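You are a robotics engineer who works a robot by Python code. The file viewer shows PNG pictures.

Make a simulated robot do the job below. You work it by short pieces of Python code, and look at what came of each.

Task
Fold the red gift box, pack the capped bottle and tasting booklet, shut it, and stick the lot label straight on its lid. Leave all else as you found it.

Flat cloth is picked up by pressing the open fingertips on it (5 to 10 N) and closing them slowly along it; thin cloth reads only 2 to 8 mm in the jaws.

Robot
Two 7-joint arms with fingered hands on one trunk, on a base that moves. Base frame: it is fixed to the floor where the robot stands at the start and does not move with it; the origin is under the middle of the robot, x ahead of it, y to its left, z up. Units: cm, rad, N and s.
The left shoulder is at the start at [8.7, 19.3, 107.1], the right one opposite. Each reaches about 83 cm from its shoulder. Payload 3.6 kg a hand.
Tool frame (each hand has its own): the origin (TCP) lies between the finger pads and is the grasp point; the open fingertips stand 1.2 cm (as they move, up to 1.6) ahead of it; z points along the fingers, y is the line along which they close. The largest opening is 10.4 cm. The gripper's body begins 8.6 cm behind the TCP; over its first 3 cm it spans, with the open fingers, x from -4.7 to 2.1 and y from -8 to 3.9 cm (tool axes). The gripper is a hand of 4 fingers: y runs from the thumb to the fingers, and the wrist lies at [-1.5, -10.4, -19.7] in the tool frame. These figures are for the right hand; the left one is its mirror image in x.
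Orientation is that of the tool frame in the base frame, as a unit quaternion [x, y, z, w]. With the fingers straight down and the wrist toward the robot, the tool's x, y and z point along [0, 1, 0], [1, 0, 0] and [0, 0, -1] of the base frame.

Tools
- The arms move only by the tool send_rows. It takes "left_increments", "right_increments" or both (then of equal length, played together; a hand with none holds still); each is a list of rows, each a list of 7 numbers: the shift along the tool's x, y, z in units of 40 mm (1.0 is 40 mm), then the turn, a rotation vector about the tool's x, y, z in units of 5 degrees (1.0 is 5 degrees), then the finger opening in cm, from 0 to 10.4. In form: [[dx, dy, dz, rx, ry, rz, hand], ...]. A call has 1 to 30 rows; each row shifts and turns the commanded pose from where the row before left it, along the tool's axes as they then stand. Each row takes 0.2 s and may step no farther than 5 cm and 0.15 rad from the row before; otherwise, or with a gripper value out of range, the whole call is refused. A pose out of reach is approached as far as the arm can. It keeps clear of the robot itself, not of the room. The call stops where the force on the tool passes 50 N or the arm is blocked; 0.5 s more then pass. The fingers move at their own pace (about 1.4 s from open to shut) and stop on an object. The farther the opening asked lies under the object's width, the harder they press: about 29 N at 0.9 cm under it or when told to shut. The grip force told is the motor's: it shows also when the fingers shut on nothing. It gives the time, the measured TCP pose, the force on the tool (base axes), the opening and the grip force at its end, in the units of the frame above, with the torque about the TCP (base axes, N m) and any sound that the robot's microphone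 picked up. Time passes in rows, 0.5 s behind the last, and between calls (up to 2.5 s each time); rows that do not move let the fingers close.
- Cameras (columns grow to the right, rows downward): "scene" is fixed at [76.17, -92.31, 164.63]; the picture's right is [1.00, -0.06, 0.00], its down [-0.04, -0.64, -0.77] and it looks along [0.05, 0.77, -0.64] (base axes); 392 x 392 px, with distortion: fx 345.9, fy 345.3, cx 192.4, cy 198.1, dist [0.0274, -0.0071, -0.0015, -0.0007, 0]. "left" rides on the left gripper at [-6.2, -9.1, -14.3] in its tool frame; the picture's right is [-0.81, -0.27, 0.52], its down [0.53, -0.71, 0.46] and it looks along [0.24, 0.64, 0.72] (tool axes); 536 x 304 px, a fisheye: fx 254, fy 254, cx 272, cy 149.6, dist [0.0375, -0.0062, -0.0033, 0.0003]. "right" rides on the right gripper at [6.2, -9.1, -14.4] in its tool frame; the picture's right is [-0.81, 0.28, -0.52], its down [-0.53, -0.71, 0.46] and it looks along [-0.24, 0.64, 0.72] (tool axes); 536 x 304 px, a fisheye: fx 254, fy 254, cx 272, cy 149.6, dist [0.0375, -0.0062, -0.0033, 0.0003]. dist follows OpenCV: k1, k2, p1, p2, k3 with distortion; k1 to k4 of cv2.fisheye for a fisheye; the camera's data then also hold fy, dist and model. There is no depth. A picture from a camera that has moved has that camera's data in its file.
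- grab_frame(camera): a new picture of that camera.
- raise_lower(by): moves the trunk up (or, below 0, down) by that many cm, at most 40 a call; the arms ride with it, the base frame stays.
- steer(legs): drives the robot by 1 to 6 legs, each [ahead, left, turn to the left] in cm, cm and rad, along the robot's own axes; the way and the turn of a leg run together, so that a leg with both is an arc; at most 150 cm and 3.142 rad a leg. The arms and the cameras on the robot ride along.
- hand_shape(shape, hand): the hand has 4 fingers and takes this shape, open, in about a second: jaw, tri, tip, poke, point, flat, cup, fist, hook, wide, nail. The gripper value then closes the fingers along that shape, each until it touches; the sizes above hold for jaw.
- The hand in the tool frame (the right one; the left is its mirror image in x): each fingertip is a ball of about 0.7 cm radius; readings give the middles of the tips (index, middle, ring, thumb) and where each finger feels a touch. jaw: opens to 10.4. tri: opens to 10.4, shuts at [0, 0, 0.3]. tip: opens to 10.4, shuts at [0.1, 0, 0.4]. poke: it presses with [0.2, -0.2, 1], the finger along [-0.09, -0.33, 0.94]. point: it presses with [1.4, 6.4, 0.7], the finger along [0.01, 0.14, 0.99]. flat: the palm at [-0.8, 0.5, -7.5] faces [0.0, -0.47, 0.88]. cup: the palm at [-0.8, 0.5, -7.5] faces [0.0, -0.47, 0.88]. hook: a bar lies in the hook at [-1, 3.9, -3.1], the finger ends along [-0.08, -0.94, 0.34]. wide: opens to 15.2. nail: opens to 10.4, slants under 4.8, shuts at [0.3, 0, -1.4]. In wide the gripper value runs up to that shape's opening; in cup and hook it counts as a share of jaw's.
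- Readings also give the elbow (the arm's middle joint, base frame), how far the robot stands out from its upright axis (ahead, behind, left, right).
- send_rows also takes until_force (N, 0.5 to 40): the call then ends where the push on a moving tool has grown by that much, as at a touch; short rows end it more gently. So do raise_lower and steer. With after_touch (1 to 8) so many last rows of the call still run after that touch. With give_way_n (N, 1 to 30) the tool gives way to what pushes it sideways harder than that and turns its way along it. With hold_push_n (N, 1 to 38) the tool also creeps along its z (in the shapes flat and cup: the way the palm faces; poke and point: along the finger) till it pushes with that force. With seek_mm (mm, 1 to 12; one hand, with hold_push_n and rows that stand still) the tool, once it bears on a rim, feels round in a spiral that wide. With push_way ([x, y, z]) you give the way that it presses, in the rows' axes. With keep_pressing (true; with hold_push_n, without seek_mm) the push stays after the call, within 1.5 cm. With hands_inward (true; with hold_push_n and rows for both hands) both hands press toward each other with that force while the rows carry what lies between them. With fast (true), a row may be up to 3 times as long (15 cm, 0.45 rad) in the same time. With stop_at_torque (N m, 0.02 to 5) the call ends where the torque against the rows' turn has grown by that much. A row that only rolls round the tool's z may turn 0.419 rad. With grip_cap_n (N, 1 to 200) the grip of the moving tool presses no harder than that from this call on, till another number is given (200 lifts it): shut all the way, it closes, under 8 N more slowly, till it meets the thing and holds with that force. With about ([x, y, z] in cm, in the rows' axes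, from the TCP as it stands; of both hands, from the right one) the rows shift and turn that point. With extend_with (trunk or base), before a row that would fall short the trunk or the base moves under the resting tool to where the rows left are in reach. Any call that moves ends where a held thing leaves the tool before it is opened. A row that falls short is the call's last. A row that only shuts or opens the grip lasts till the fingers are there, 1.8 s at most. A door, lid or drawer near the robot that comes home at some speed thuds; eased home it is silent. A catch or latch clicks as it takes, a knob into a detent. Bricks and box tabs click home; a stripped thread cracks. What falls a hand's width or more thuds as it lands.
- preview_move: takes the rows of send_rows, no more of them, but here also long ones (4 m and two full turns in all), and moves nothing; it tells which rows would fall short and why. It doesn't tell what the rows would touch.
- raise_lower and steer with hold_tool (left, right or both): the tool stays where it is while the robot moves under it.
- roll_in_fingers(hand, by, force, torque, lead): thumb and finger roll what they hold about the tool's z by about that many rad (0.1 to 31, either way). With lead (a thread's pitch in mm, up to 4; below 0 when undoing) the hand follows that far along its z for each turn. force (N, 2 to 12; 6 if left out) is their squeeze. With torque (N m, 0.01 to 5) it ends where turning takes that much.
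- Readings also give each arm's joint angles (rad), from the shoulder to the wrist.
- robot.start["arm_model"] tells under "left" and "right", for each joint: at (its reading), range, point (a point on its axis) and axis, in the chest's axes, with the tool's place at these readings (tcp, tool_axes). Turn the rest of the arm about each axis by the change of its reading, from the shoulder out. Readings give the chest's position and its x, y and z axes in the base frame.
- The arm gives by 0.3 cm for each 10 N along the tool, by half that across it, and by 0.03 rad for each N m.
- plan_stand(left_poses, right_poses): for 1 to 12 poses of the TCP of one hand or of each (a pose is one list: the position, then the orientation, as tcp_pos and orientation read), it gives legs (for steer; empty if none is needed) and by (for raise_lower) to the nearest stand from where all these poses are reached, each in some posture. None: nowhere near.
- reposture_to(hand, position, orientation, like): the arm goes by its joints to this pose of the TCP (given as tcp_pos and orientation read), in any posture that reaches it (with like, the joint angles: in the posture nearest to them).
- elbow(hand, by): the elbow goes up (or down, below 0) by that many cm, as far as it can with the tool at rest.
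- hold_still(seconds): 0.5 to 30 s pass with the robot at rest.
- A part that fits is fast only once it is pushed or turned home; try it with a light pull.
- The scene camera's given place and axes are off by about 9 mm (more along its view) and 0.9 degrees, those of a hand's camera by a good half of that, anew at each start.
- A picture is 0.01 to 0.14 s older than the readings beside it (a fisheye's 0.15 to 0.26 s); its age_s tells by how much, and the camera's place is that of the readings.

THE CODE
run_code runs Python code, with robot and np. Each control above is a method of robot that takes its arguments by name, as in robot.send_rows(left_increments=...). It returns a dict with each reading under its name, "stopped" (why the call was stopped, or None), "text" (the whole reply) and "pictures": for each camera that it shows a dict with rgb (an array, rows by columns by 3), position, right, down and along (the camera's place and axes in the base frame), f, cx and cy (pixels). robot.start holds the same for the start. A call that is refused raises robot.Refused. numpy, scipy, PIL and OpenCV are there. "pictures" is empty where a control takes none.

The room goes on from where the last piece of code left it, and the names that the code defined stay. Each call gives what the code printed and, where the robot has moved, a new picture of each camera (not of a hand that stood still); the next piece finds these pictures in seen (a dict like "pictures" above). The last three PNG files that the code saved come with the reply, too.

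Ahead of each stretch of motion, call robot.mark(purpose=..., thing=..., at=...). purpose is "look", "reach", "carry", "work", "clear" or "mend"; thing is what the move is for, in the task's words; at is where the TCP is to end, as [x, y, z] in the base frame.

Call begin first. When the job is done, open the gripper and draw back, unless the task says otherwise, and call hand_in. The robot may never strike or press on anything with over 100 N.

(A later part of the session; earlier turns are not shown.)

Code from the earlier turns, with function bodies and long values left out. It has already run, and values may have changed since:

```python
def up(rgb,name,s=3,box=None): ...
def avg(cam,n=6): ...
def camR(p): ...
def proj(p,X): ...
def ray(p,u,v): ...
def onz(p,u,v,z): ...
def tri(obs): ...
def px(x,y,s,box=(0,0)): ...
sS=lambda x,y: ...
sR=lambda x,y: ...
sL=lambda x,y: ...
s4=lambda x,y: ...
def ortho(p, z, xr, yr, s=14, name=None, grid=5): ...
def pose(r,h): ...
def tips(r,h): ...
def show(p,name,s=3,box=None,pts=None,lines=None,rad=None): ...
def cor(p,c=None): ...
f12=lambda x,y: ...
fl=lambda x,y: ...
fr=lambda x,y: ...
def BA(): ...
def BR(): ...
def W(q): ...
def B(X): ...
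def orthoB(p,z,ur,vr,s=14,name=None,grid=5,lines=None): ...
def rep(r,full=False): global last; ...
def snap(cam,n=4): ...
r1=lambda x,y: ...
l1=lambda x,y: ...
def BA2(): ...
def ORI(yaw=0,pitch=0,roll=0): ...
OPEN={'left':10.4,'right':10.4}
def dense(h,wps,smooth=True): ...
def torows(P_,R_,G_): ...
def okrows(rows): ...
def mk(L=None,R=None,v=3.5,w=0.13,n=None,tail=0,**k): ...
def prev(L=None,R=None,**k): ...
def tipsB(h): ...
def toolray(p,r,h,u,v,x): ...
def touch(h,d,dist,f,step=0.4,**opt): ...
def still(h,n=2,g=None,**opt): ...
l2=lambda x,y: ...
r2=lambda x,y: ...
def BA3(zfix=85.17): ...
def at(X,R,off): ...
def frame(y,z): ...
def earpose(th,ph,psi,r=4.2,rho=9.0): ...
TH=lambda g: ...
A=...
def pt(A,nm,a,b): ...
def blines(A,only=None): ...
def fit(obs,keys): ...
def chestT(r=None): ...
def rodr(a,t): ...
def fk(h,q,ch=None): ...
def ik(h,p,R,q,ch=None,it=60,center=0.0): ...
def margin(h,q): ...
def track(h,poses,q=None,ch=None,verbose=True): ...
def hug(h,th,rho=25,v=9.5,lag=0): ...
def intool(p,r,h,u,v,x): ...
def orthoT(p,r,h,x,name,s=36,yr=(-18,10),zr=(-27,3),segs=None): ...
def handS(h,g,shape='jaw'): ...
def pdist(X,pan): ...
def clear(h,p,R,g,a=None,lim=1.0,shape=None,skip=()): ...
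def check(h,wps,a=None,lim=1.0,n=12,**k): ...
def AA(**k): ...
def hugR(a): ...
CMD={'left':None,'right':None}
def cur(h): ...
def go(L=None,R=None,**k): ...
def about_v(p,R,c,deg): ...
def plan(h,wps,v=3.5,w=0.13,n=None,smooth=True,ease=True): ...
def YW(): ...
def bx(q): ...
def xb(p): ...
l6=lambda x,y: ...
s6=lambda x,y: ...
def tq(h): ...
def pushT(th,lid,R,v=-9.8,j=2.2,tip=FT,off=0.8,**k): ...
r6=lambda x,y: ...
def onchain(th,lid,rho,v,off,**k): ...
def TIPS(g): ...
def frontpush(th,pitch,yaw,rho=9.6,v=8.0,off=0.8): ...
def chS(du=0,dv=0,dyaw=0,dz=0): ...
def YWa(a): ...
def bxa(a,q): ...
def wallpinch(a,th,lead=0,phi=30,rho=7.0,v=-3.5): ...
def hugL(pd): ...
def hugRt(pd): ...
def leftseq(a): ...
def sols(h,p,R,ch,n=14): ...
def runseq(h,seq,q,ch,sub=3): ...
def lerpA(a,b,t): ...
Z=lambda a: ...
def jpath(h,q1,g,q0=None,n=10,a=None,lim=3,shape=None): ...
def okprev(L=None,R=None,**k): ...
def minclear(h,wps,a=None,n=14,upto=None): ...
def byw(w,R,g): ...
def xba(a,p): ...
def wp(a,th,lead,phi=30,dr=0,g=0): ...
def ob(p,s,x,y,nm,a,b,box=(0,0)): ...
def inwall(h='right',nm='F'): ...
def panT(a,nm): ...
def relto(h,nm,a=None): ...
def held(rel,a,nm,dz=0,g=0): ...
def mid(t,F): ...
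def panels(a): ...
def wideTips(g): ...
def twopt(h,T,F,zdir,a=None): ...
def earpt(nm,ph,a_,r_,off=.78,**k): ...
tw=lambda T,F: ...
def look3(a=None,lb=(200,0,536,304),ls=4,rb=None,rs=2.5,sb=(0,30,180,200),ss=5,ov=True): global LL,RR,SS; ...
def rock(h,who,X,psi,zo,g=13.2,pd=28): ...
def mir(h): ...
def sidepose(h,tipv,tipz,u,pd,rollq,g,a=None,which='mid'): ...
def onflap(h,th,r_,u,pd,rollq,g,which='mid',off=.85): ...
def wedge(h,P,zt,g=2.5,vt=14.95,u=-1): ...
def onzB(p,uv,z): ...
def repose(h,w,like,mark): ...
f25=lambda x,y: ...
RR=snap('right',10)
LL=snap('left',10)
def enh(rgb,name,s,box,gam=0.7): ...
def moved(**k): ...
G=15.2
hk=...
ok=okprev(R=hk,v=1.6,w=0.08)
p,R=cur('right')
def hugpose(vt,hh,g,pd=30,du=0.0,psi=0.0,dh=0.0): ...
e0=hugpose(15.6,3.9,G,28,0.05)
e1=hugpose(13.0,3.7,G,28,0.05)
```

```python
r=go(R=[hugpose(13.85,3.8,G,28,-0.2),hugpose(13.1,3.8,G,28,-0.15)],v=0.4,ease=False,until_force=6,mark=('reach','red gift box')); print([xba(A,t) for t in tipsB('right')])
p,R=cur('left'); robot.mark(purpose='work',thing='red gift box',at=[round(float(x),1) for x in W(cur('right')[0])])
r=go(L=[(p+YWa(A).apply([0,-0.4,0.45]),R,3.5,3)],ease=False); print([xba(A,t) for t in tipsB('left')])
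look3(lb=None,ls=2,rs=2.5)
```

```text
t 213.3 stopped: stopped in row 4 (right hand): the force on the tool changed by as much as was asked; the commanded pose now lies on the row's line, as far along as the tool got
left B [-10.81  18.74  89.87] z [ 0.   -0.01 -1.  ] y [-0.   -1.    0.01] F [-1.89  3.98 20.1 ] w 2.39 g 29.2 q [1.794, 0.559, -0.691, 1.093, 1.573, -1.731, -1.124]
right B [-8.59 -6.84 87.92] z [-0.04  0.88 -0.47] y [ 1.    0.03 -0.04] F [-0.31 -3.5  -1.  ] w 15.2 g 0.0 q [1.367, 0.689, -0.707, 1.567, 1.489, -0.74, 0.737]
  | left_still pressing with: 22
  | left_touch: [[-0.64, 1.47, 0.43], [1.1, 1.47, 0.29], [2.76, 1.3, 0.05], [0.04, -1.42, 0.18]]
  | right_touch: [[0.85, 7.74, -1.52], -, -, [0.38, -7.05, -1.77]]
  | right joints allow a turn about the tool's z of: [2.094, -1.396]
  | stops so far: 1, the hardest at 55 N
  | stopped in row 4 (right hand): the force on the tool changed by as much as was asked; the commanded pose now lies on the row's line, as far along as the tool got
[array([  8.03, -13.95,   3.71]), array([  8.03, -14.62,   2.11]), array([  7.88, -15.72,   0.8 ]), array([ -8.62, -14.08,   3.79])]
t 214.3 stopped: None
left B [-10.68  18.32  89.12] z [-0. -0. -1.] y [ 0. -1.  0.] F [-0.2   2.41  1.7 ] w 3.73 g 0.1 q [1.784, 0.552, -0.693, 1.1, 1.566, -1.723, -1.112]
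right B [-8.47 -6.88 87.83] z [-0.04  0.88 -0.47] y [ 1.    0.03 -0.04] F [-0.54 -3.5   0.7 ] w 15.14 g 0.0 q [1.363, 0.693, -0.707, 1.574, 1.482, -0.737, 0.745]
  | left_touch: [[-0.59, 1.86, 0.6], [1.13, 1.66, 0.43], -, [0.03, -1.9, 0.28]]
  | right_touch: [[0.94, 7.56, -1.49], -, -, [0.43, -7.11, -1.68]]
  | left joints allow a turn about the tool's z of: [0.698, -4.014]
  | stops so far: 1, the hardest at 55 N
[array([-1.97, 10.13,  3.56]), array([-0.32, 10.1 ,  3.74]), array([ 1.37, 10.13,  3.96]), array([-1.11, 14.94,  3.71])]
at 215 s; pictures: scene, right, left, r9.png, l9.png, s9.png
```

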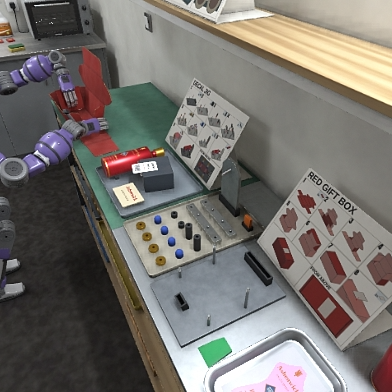

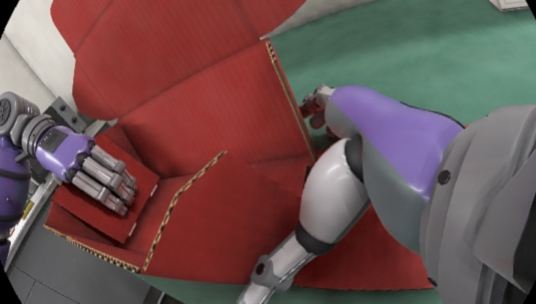

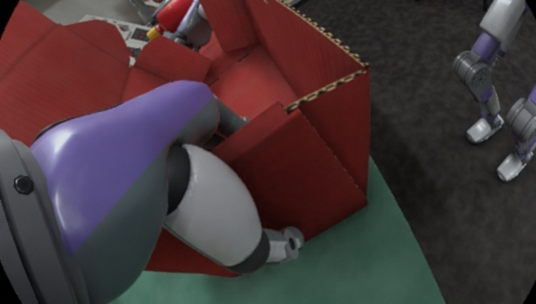

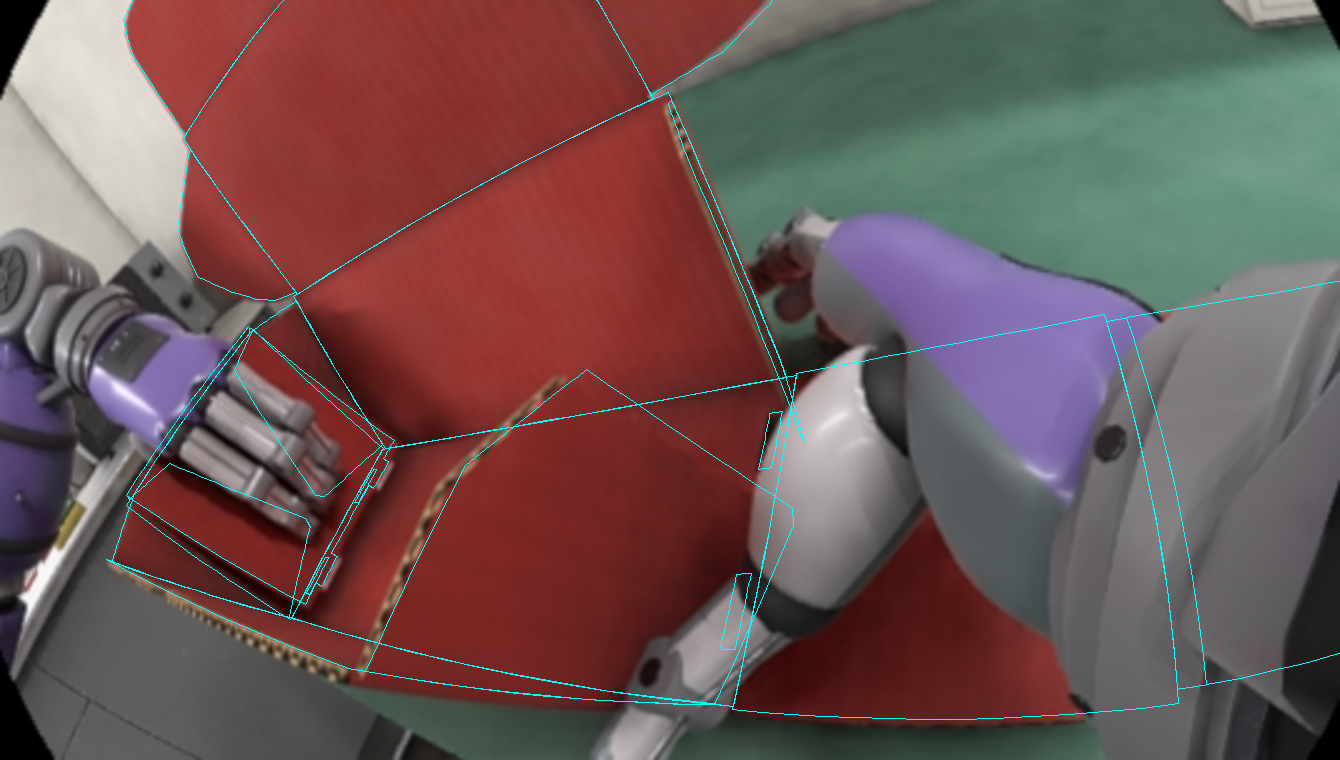

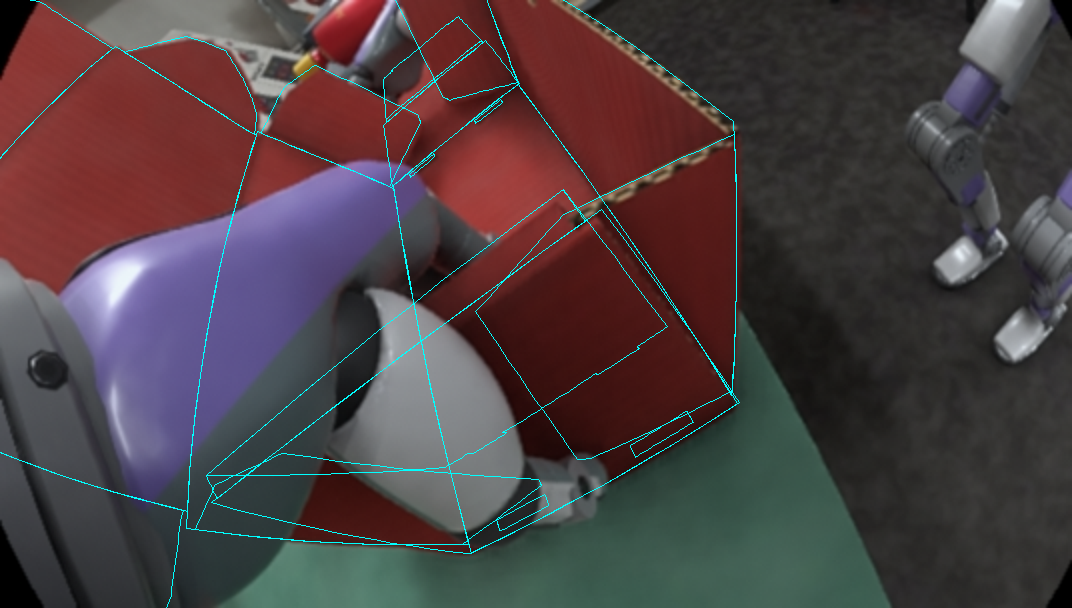

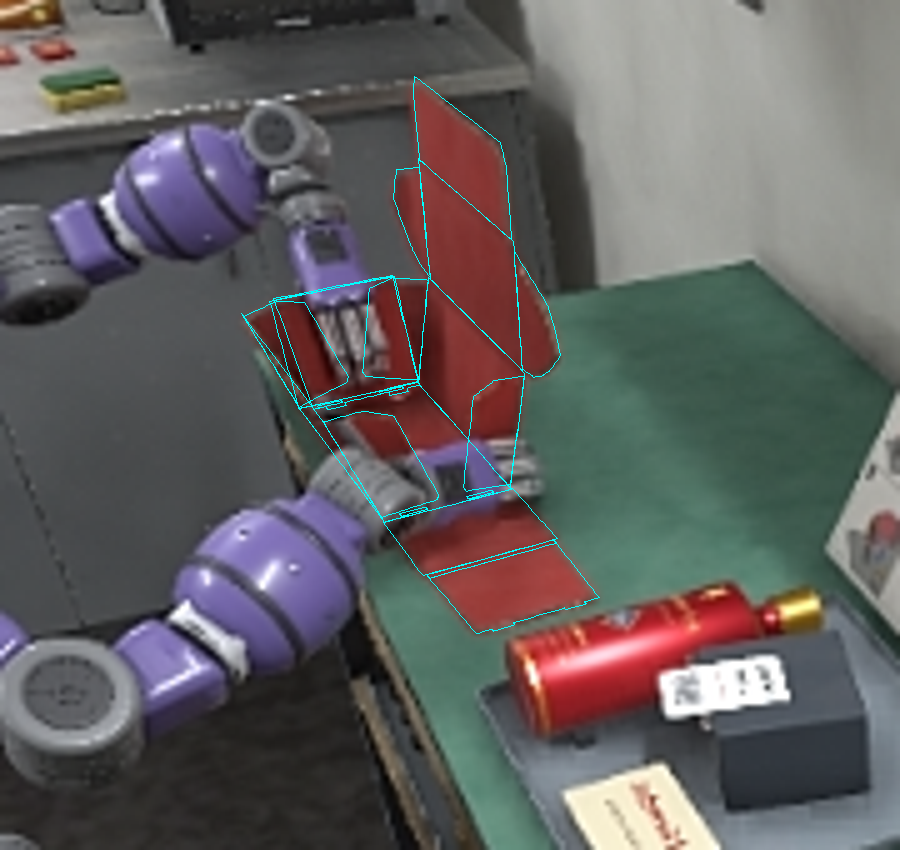

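```python
p,R=cur('right')
r=go(R=[(p+YWa(A).apply([0.1,-0.25,0.15]),R,13.3,3)],ease=False,tail=5,mark=('work','red gift box')); print([xba(A,t) for t in tipsB('right')],tq('left'))
look3(AA(F=85,Bk=85),lb=None,ls=2.5,rs=2.5)
```

```text
t 216.8 stopped: stopped in row 7 (right hand): the held thing left the tool; the commanded pose is now the measured one
left B [-10.66  18.35  88.95] z [-0. -0. -1.] y [ 0. -1.  0.] F [ 0.21  0.68 -0.1 ] w 3.19 g 2.7 q [1.78, 0.555, -0.695, 1.103, 1.564, -1.719, -1.11]
right B [-8.37 -6.97 87.99] z [-0.03  0.88 -0.47] y [ 1.    0.02 -0.03] F [ 1.02 -1.36  1.  ] w 13.33 g 0.1 q [1.367, 0.696, -0.705, 1.58, 1.471, -0.733, 0.759]
  | left_mean force: [-1.66, 3.31, 1.38]
  | left_touch: [[-0.75, 1.69, 0.45], -, -, [0.12, -1.7, 0.28]]
  | right_mean force: [1.2, -2.49, 0.51]
  | right_touch: [[0.84, 7.65, -0.29], -, [-3.08, 7.92, -0.42], -]
  | right joints allow a turn about the tool's z of: [2.094, -1.396]
  | stops so far: 1, the hardest at 55 N
  | stopped in row 7 (right hand): the held thing left the tool; the commanded pose is now the measured one
[array([  7.67, -13.65,   3.55]), array([  7.31, -14.14,   1.92]), array([  7.33, -15.16,   0.54]), array([ -7.5 , -13.36,   3.35])] [-0.02 -0.05  0.06]
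at 217 s; pictures: scene, right, r9.png, l9.png, s9.png
```

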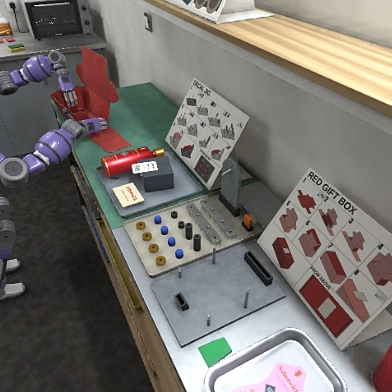

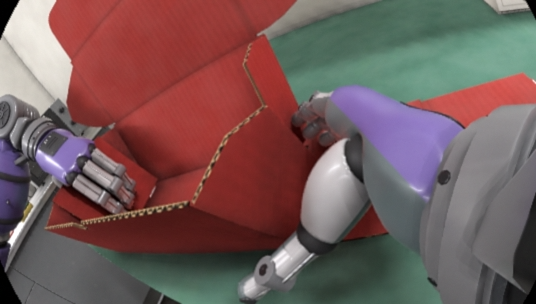

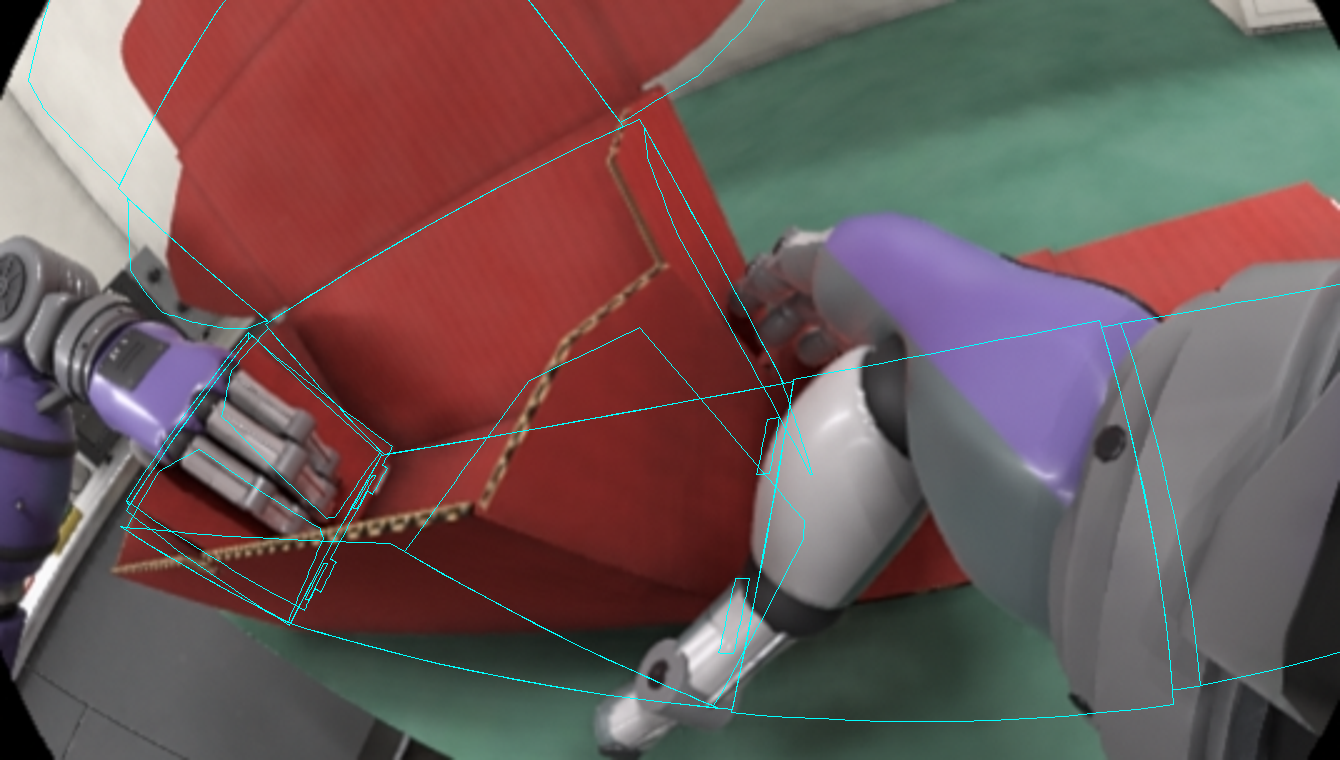

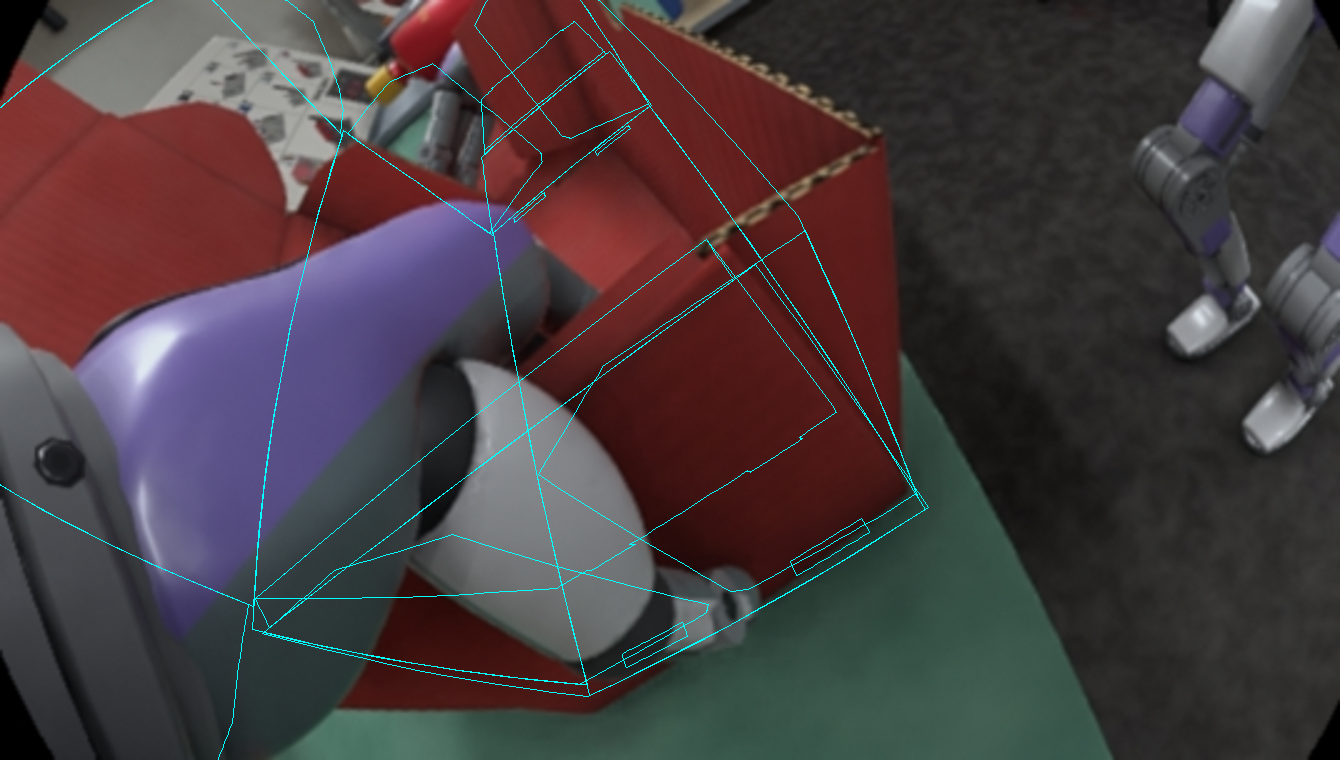

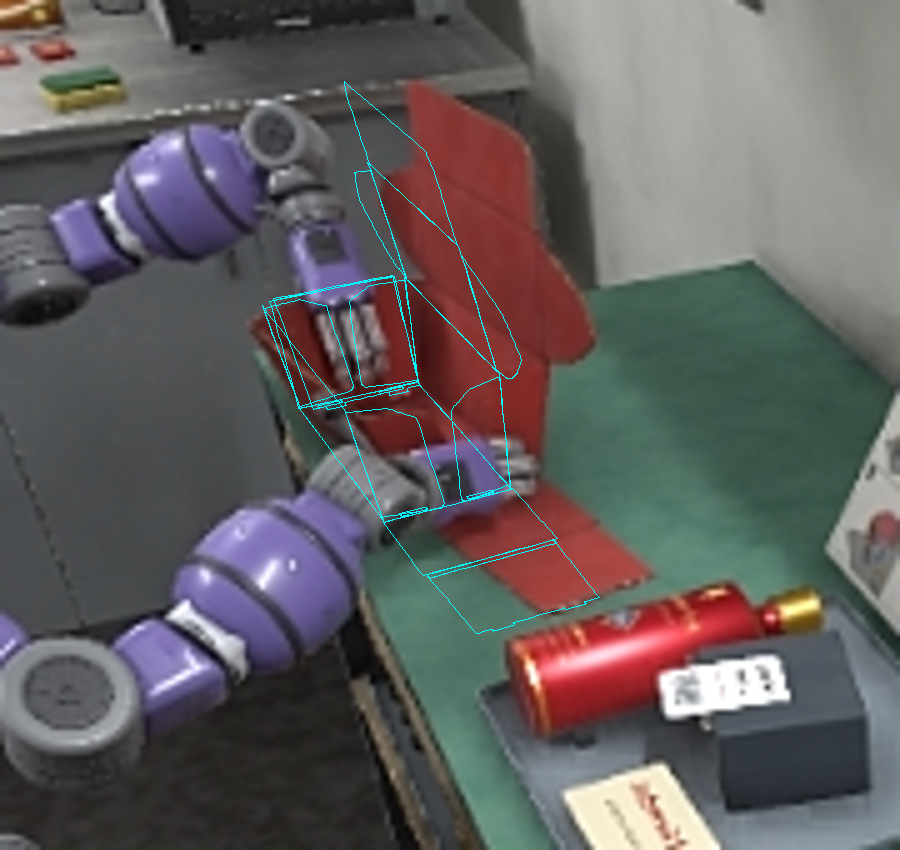

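```python
OPEN['left']=3.5; CMD['right']=None; CMD['left']=None
A.update(du=-7.2,dv=6.2,yaw=9,F=75,Bk=73)
w=hugpose(16.6,4.0,G,26,0.0,-4)
print(xba(A,cur('right')[0]),xba(A,w[0]))
p,R=cur('right')
r=go(R=[(p+YWa(A).apply([0.8,-2.6,0.3]),R,14.6),w],v=1.5,mark=('mend','red gift box'))
look3(lb=None,ls=2.5,rs=2.5)
```

```text
[ -3.22 -12.83   2.82] [ -0.07 -15.98   3.07]
t 219.0 stopped: None
left B [-10.66  18.36  88.95] z [-0. -0. -1.] y [ 0. -1.  0.] F [-0.21 -0.68  1.1 ] w 3.21 g 0.5 q [1.78, 0.555, -0.695, 1.103, 1.564, -1.721, -1.11]
right B [-5.   -9.56 88.5 ] z [-0.2   0.88 -0.44] y [ 0.98  0.2  -0.04] F [-0.01  0.22 -0.2 ] w 15.17 g 0.1 q [1.513, 0.541, -0.625, 1.117, 1.792, -1.025, 0.25]
  | left_touch: [[-0.69, 1.81, 0.54], -, -, [0.07, -1.66, 0.33]]
  | right joints allow a turn about the tool's z of: [1.571, -0.698]
  | stops so far: 1, the hardest at 55 N
at 219 s; pictures: scene, right, r9.png, l9.png, s9.png
```

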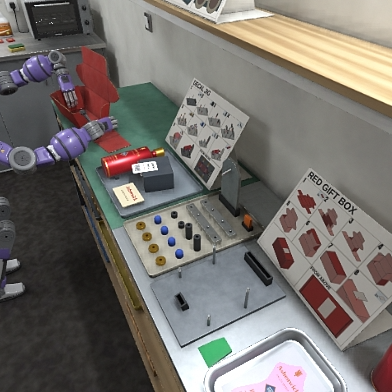

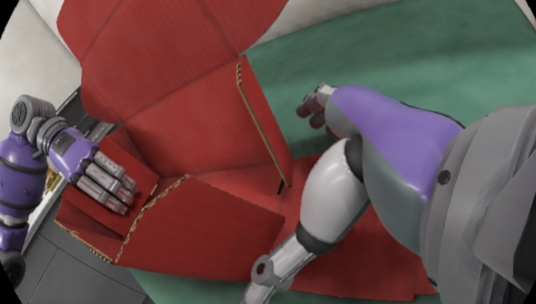

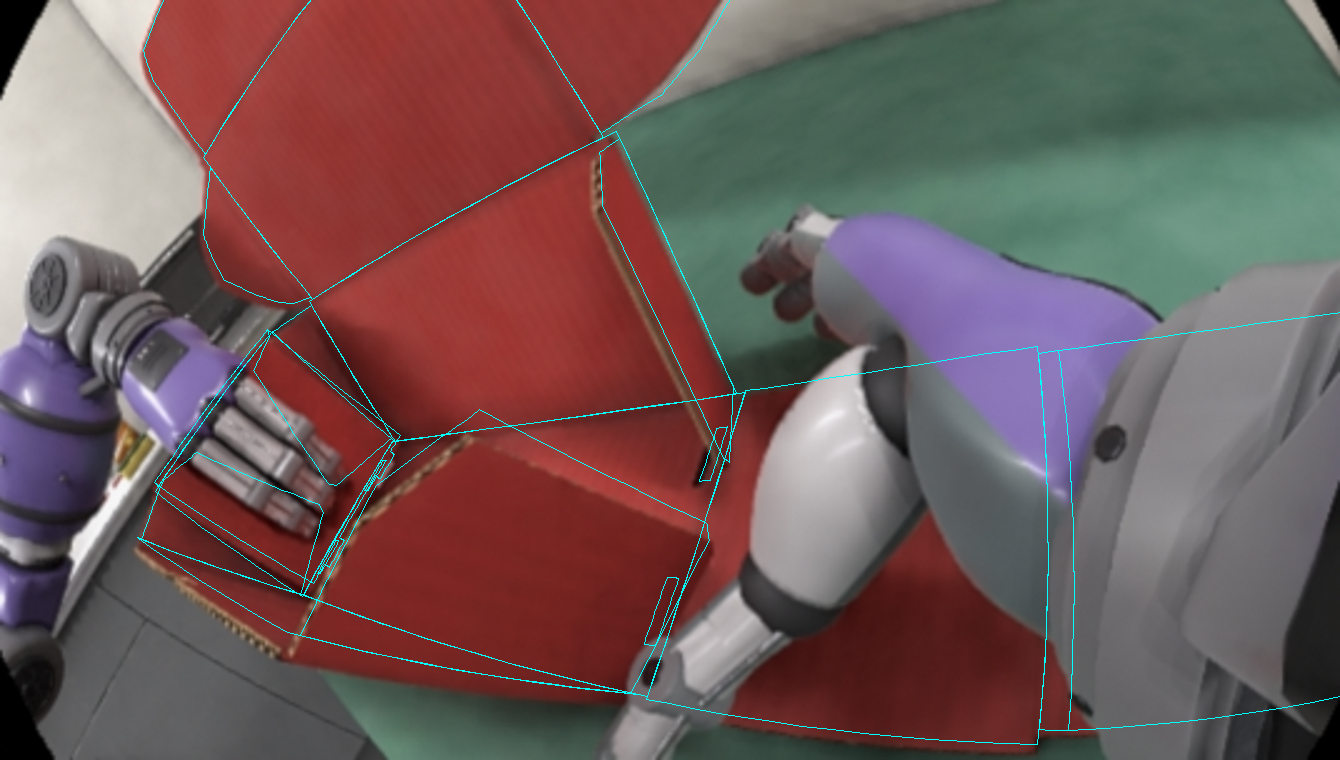

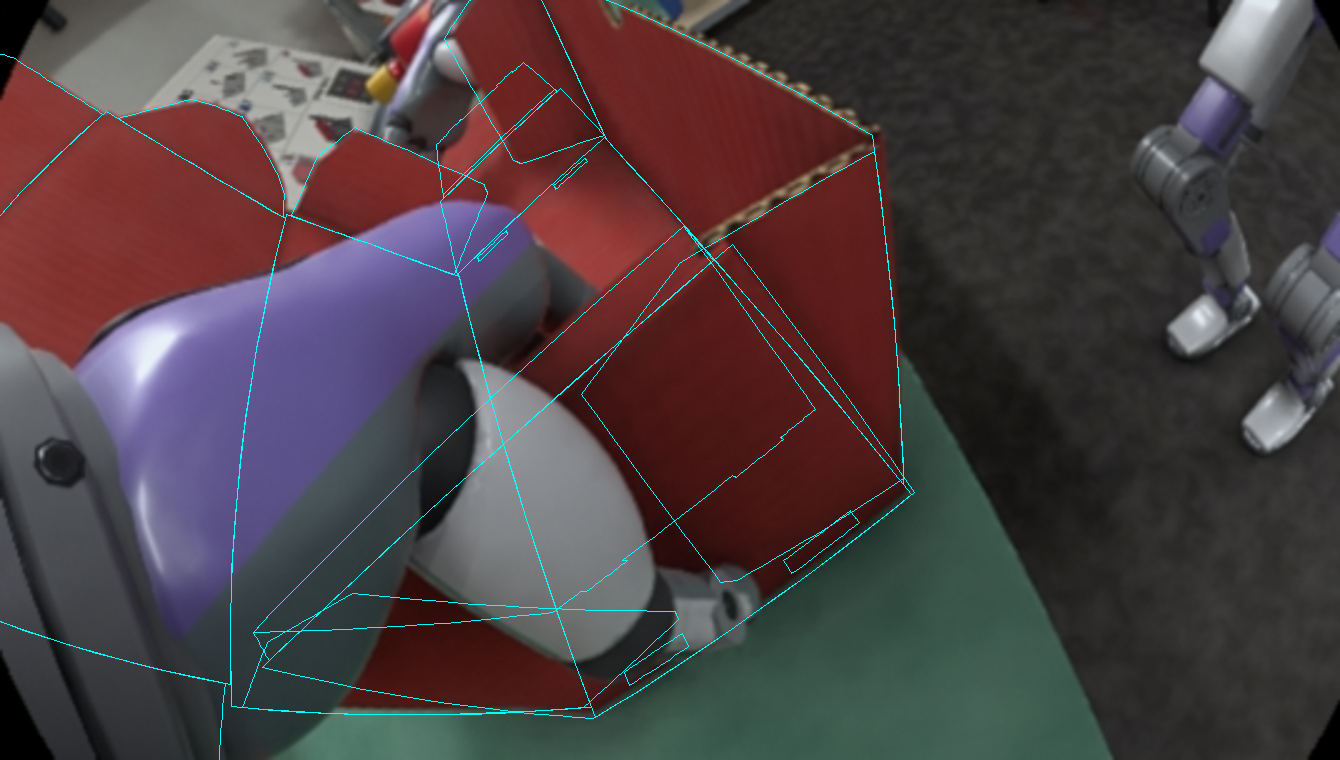

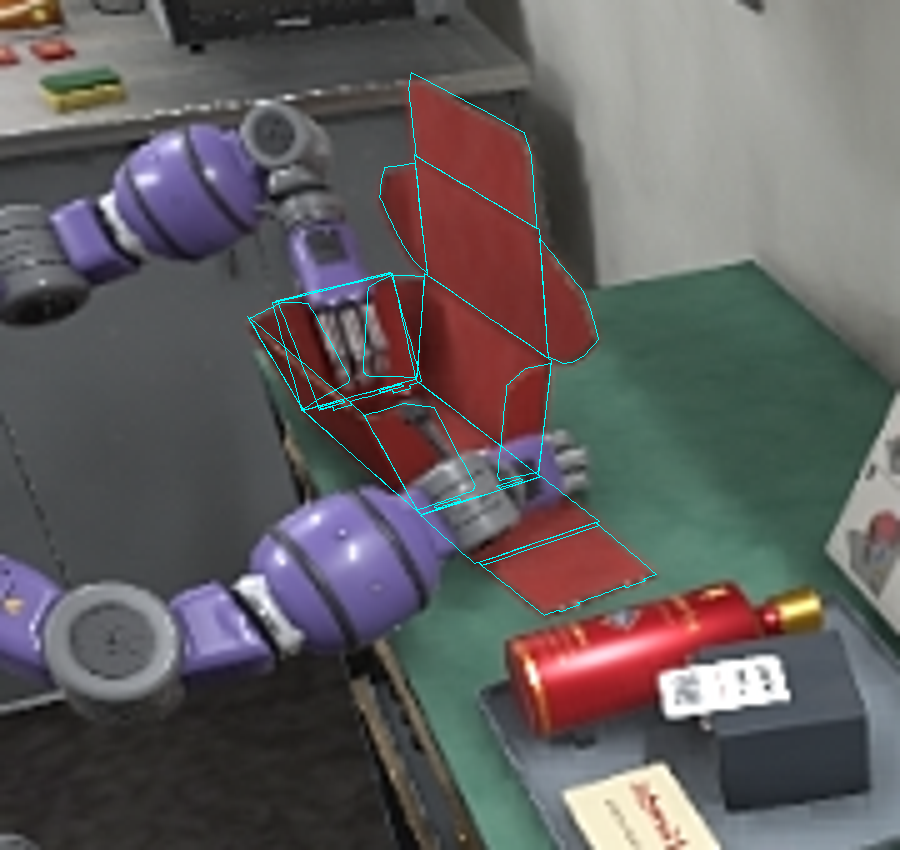

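```python
look3(A,lb=None,ls=2.5)
```

```text
at 219 s; pictures: r9.png, l9.png, s9.png
```

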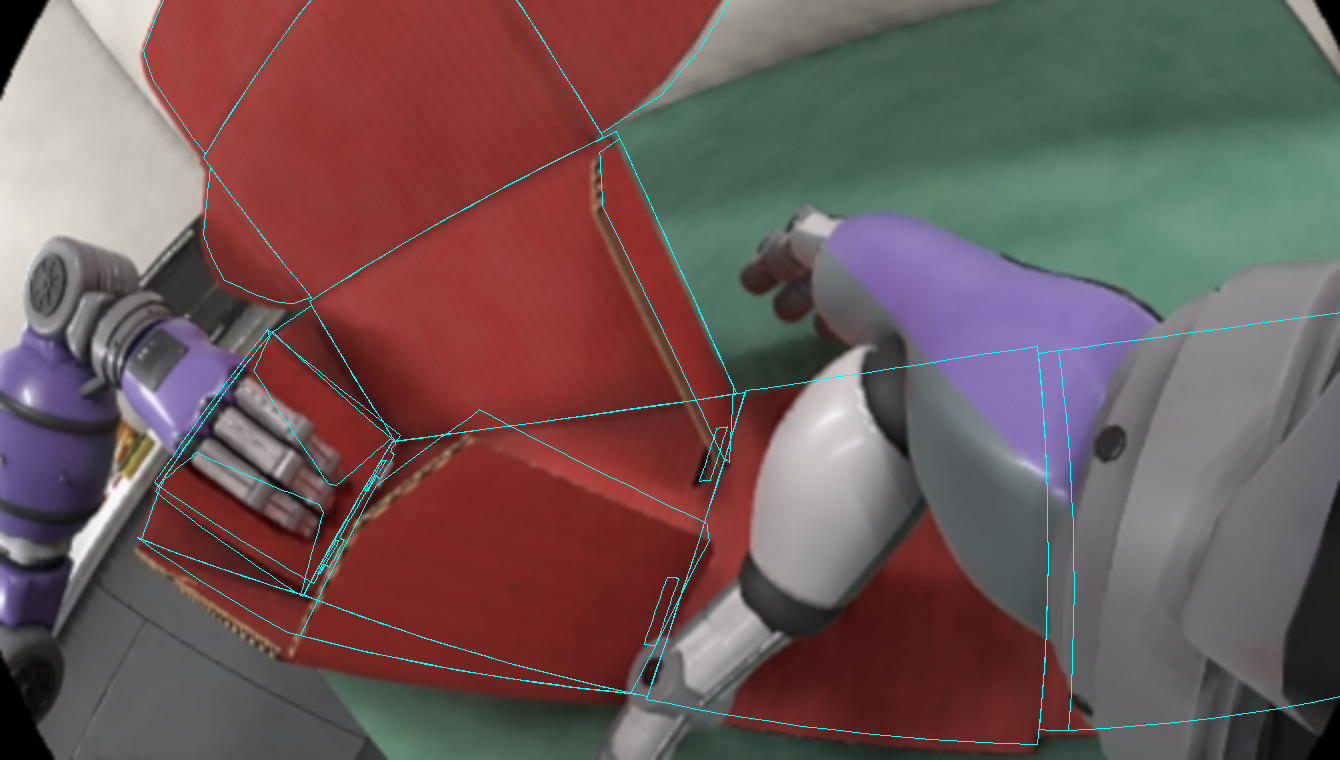

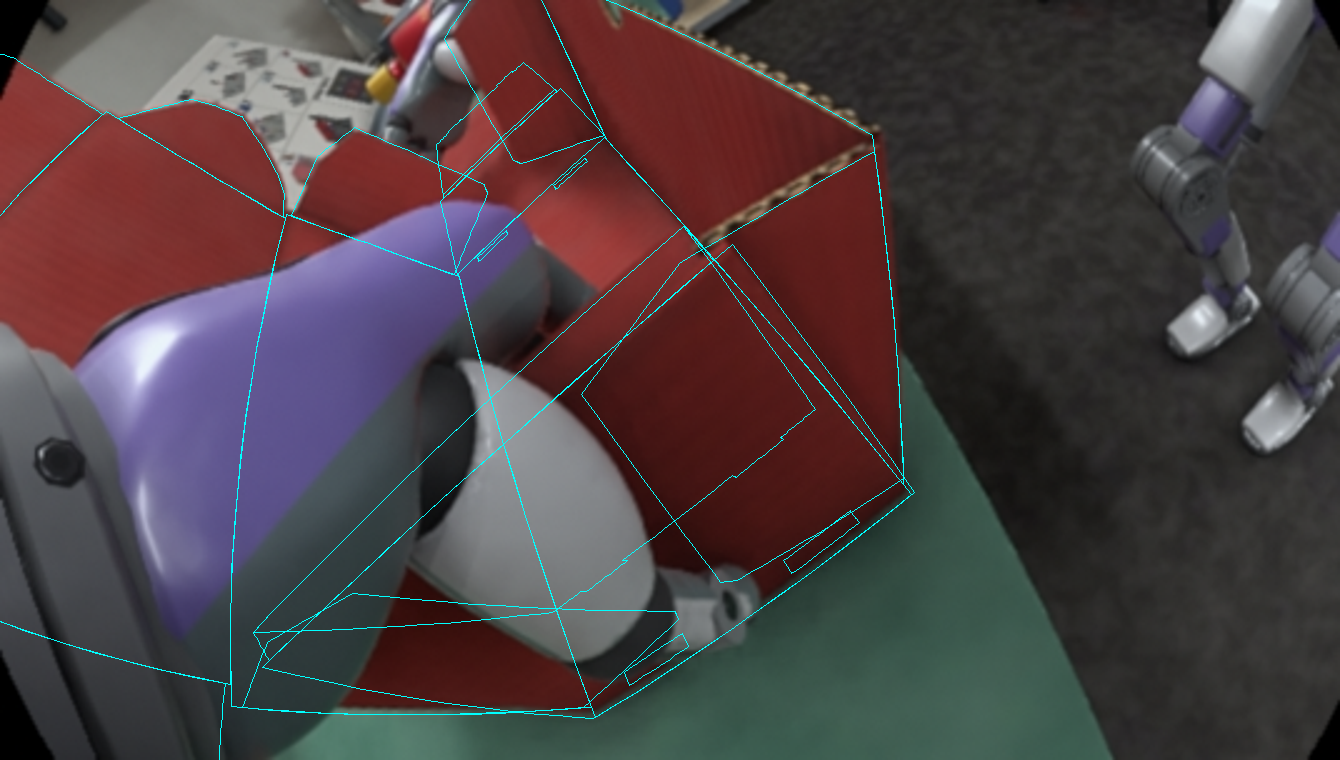

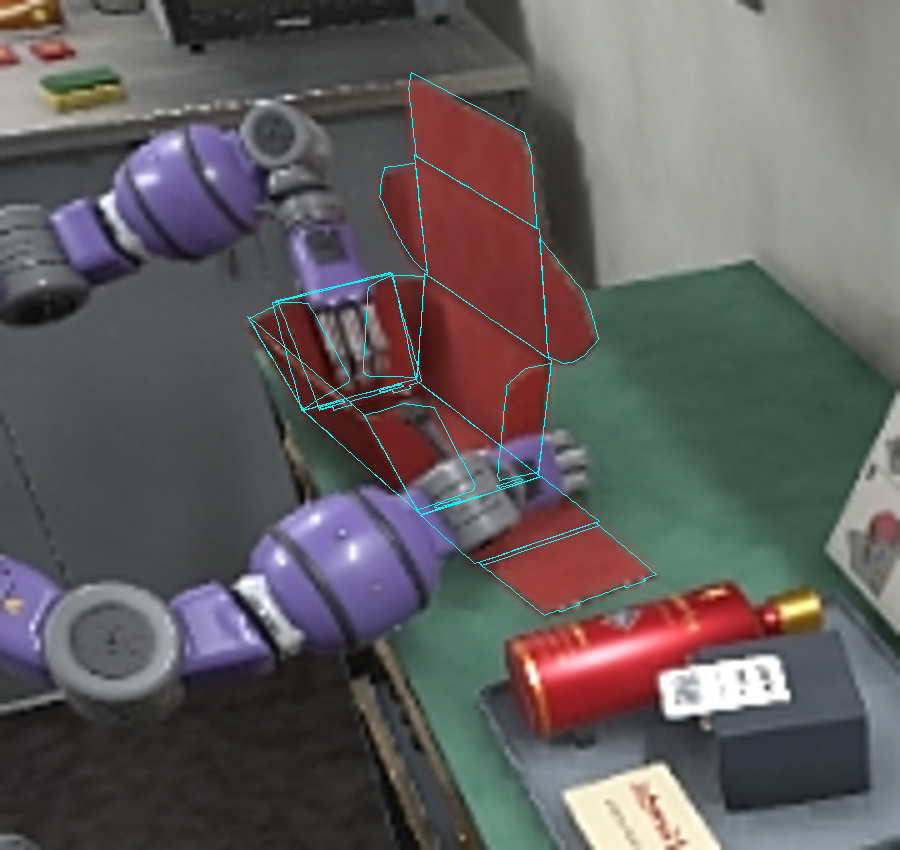

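```python
show(cor(RR),'a.png',s=5,box=(40,150,320,304)); show(cor(RR),'b.png',s=6,box=(200,30,380,220)); show(cor(LL),'c.png',s=5,box=(180,0,400,304))
```

```text
at 219 s; pictures: a.png, b.png, c.png
```

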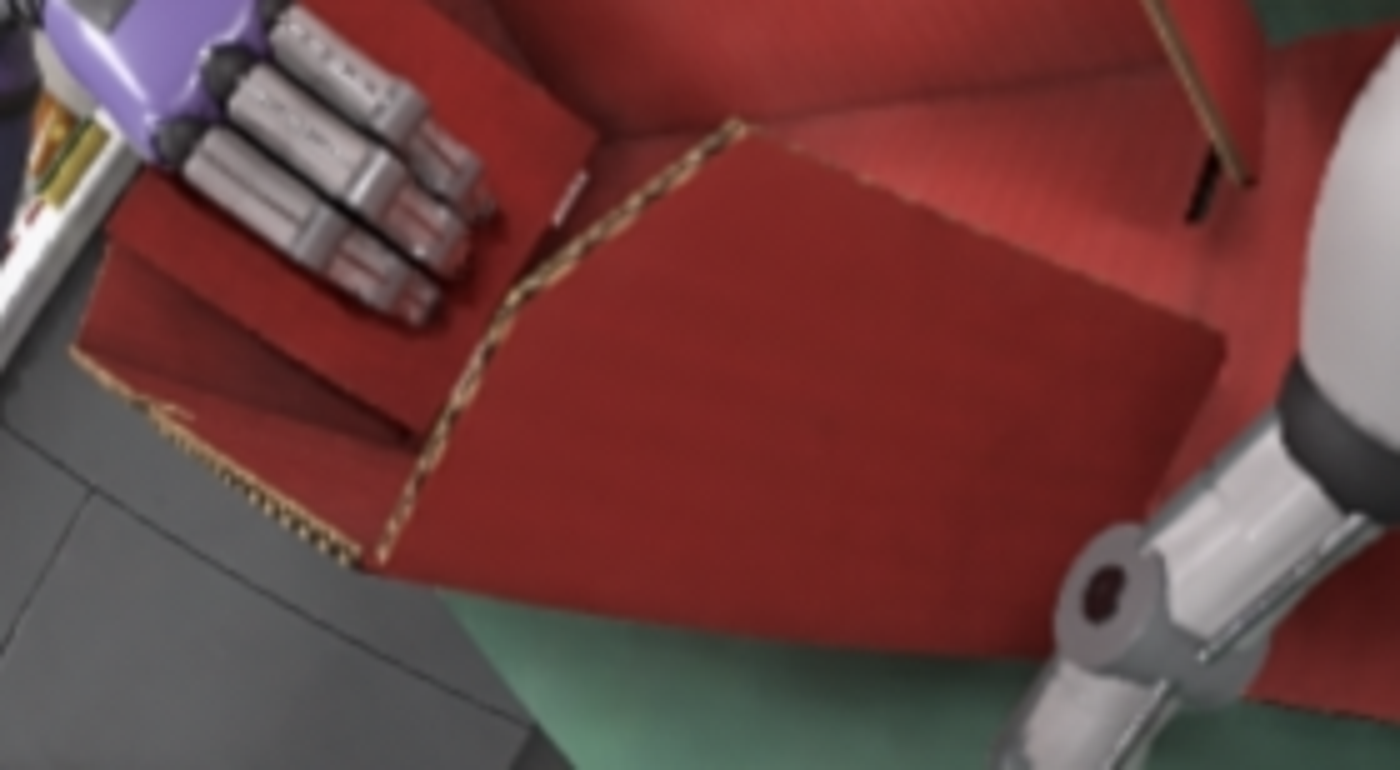

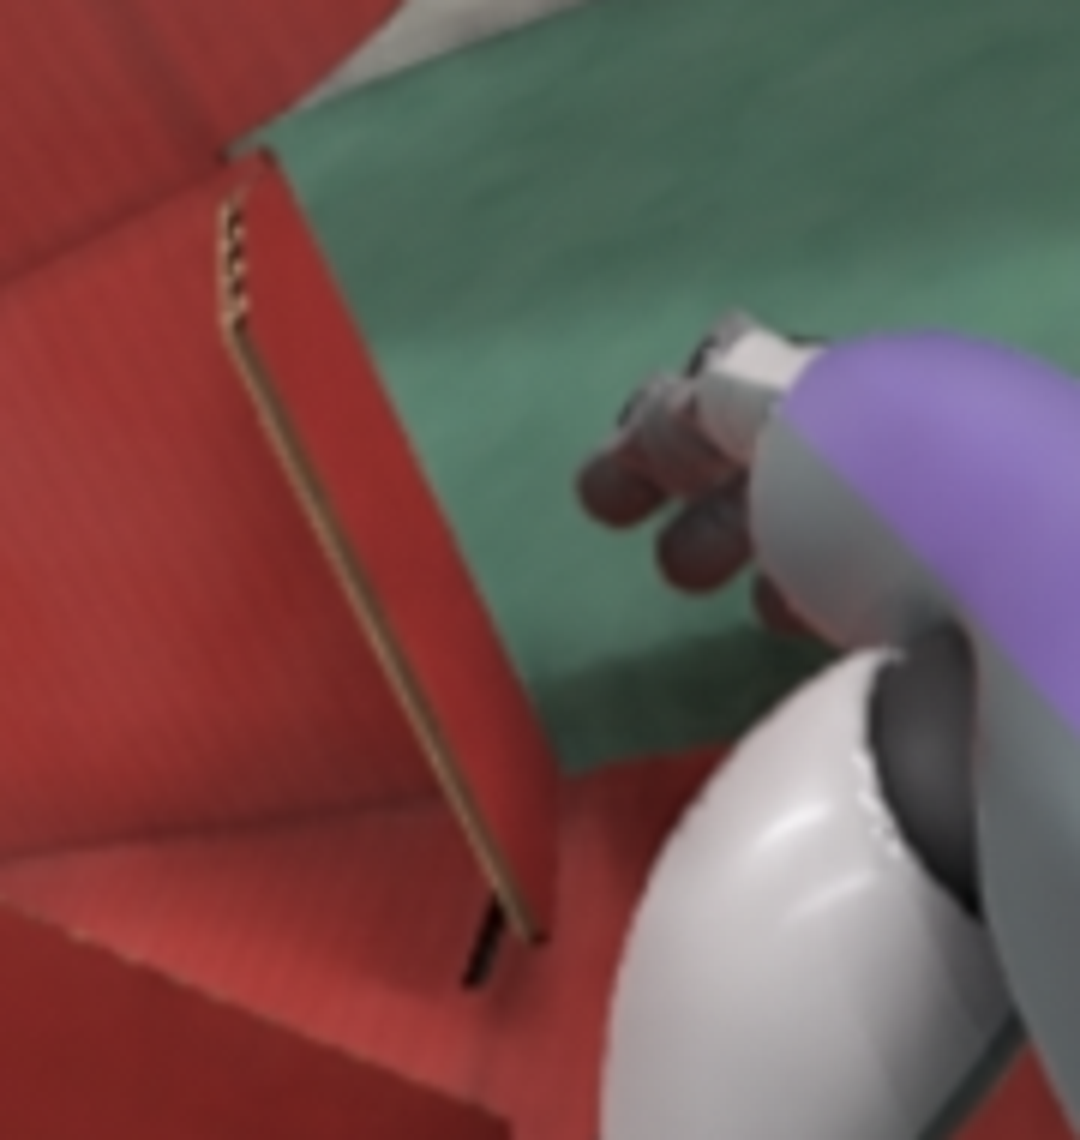

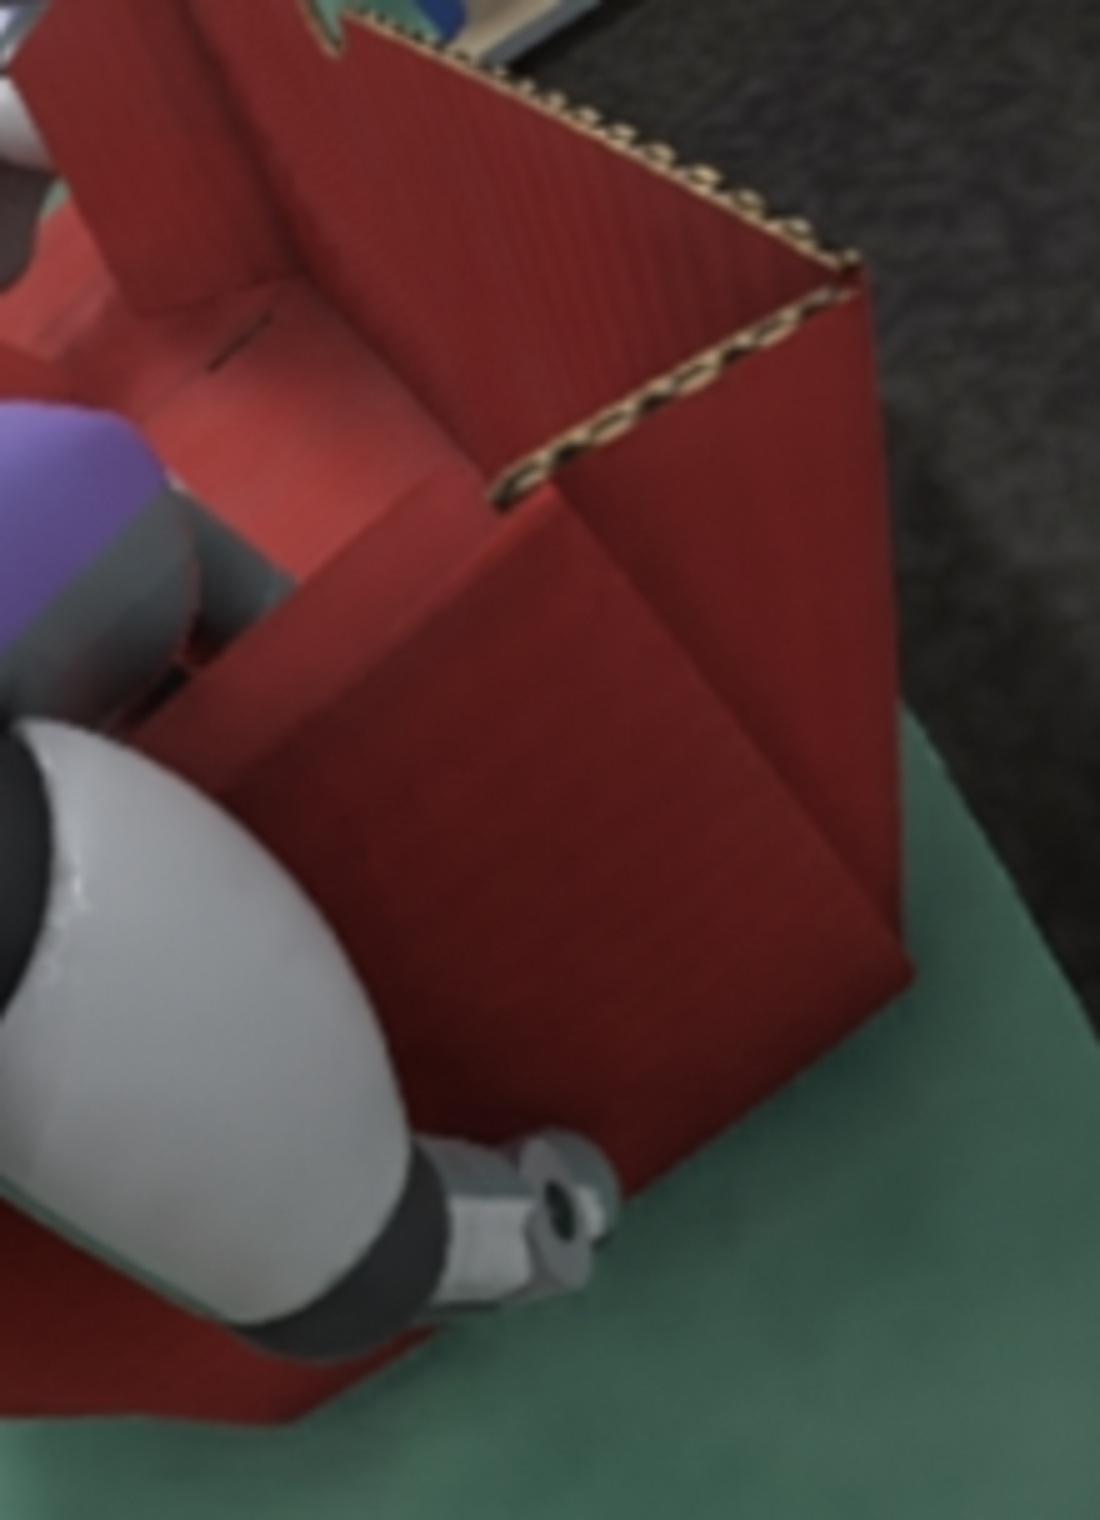

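```python
ba=(40,150);bb=(200,30);bc=(180,0)
obs=[ob(RR,5,355,562,'F',-13.8,11.35,ba),ob(RR,5,75,350,'F',13.8,11.35,ba),ob(RR,5,512,300,'FR',10.9,3.6,ba),ob(RR,5,738,127,'FR',9.55,5.9,ba),ob(RR,5,1225,335,'FR',.8,5.9,ba),
ob(RR,6,268,150,'B',-13.8,11.35,bb),ob(RR,6,225,155,'B',-13.18,11.35,bb),ob(RR,6,232,205,'BR',10.9,3.6,bb),ob(RR,6,232,330,'BR',9.55,5.9,bb),ob(RR,6,540,940,'BR',.8,5.9,bb),ob(RR,6,565,775,'base',-14.2,6.3,bb),
ob(RR,2.5,1035,752,'oR',-6.3,11.45),
ob(LL,5,860,262,'F',13.8,11.35,bc),ob(LL,5,915,978,'oL',-6.3,0,bc),ob(LL,5,295,1425,'oL',6.3,0,bc),ob(LL,5,550,485,'oL',-6.3,11.45,bc)]
fit(obs,['du','dv','yaw','F','Bk','FR','BR','oL'])
for h in('left','right'): print(h,np.array([xba(A,t) for t in tipsB(h)]).round(2))
show(cor(RR),'r9.png',s=2.5,lines=blines(A))
```

```text
{'du': -7.3, 'dv': 6.17, 'yaw': 8.41, 'F': 73.08, 'Bk': 74.17, 'FR': 63.41, 'BR': 67.77, 'oL': 90.84} res [-0.   1.6 -0.7 -2.6  2.9 -2.6  1.4  0.2 -0.  -2.   0.6 -1.   2.6  0.6 -0.2 -0.1  1.1  1.6 -0.2  0.5  4.3 -0.9 -0.4  3.   5.2 -0.3  2.8  2.4 -2.2
  2.   0.2 -0.2]
left [[-2.46 10.35  3.43]
 [-0.87 10.17  3.51]
 [ 0.84  9.71  3.87]
 [-1.26 14.93  3.47]]
right [[  8.22 -16.54   4.2 ]
 [  8.32 -17.08   2.66]
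 [  8.32 -18.03   1.31]
 [ -8.34 -17.67   4.29]]
at 219 s; pictures: r9.png
```

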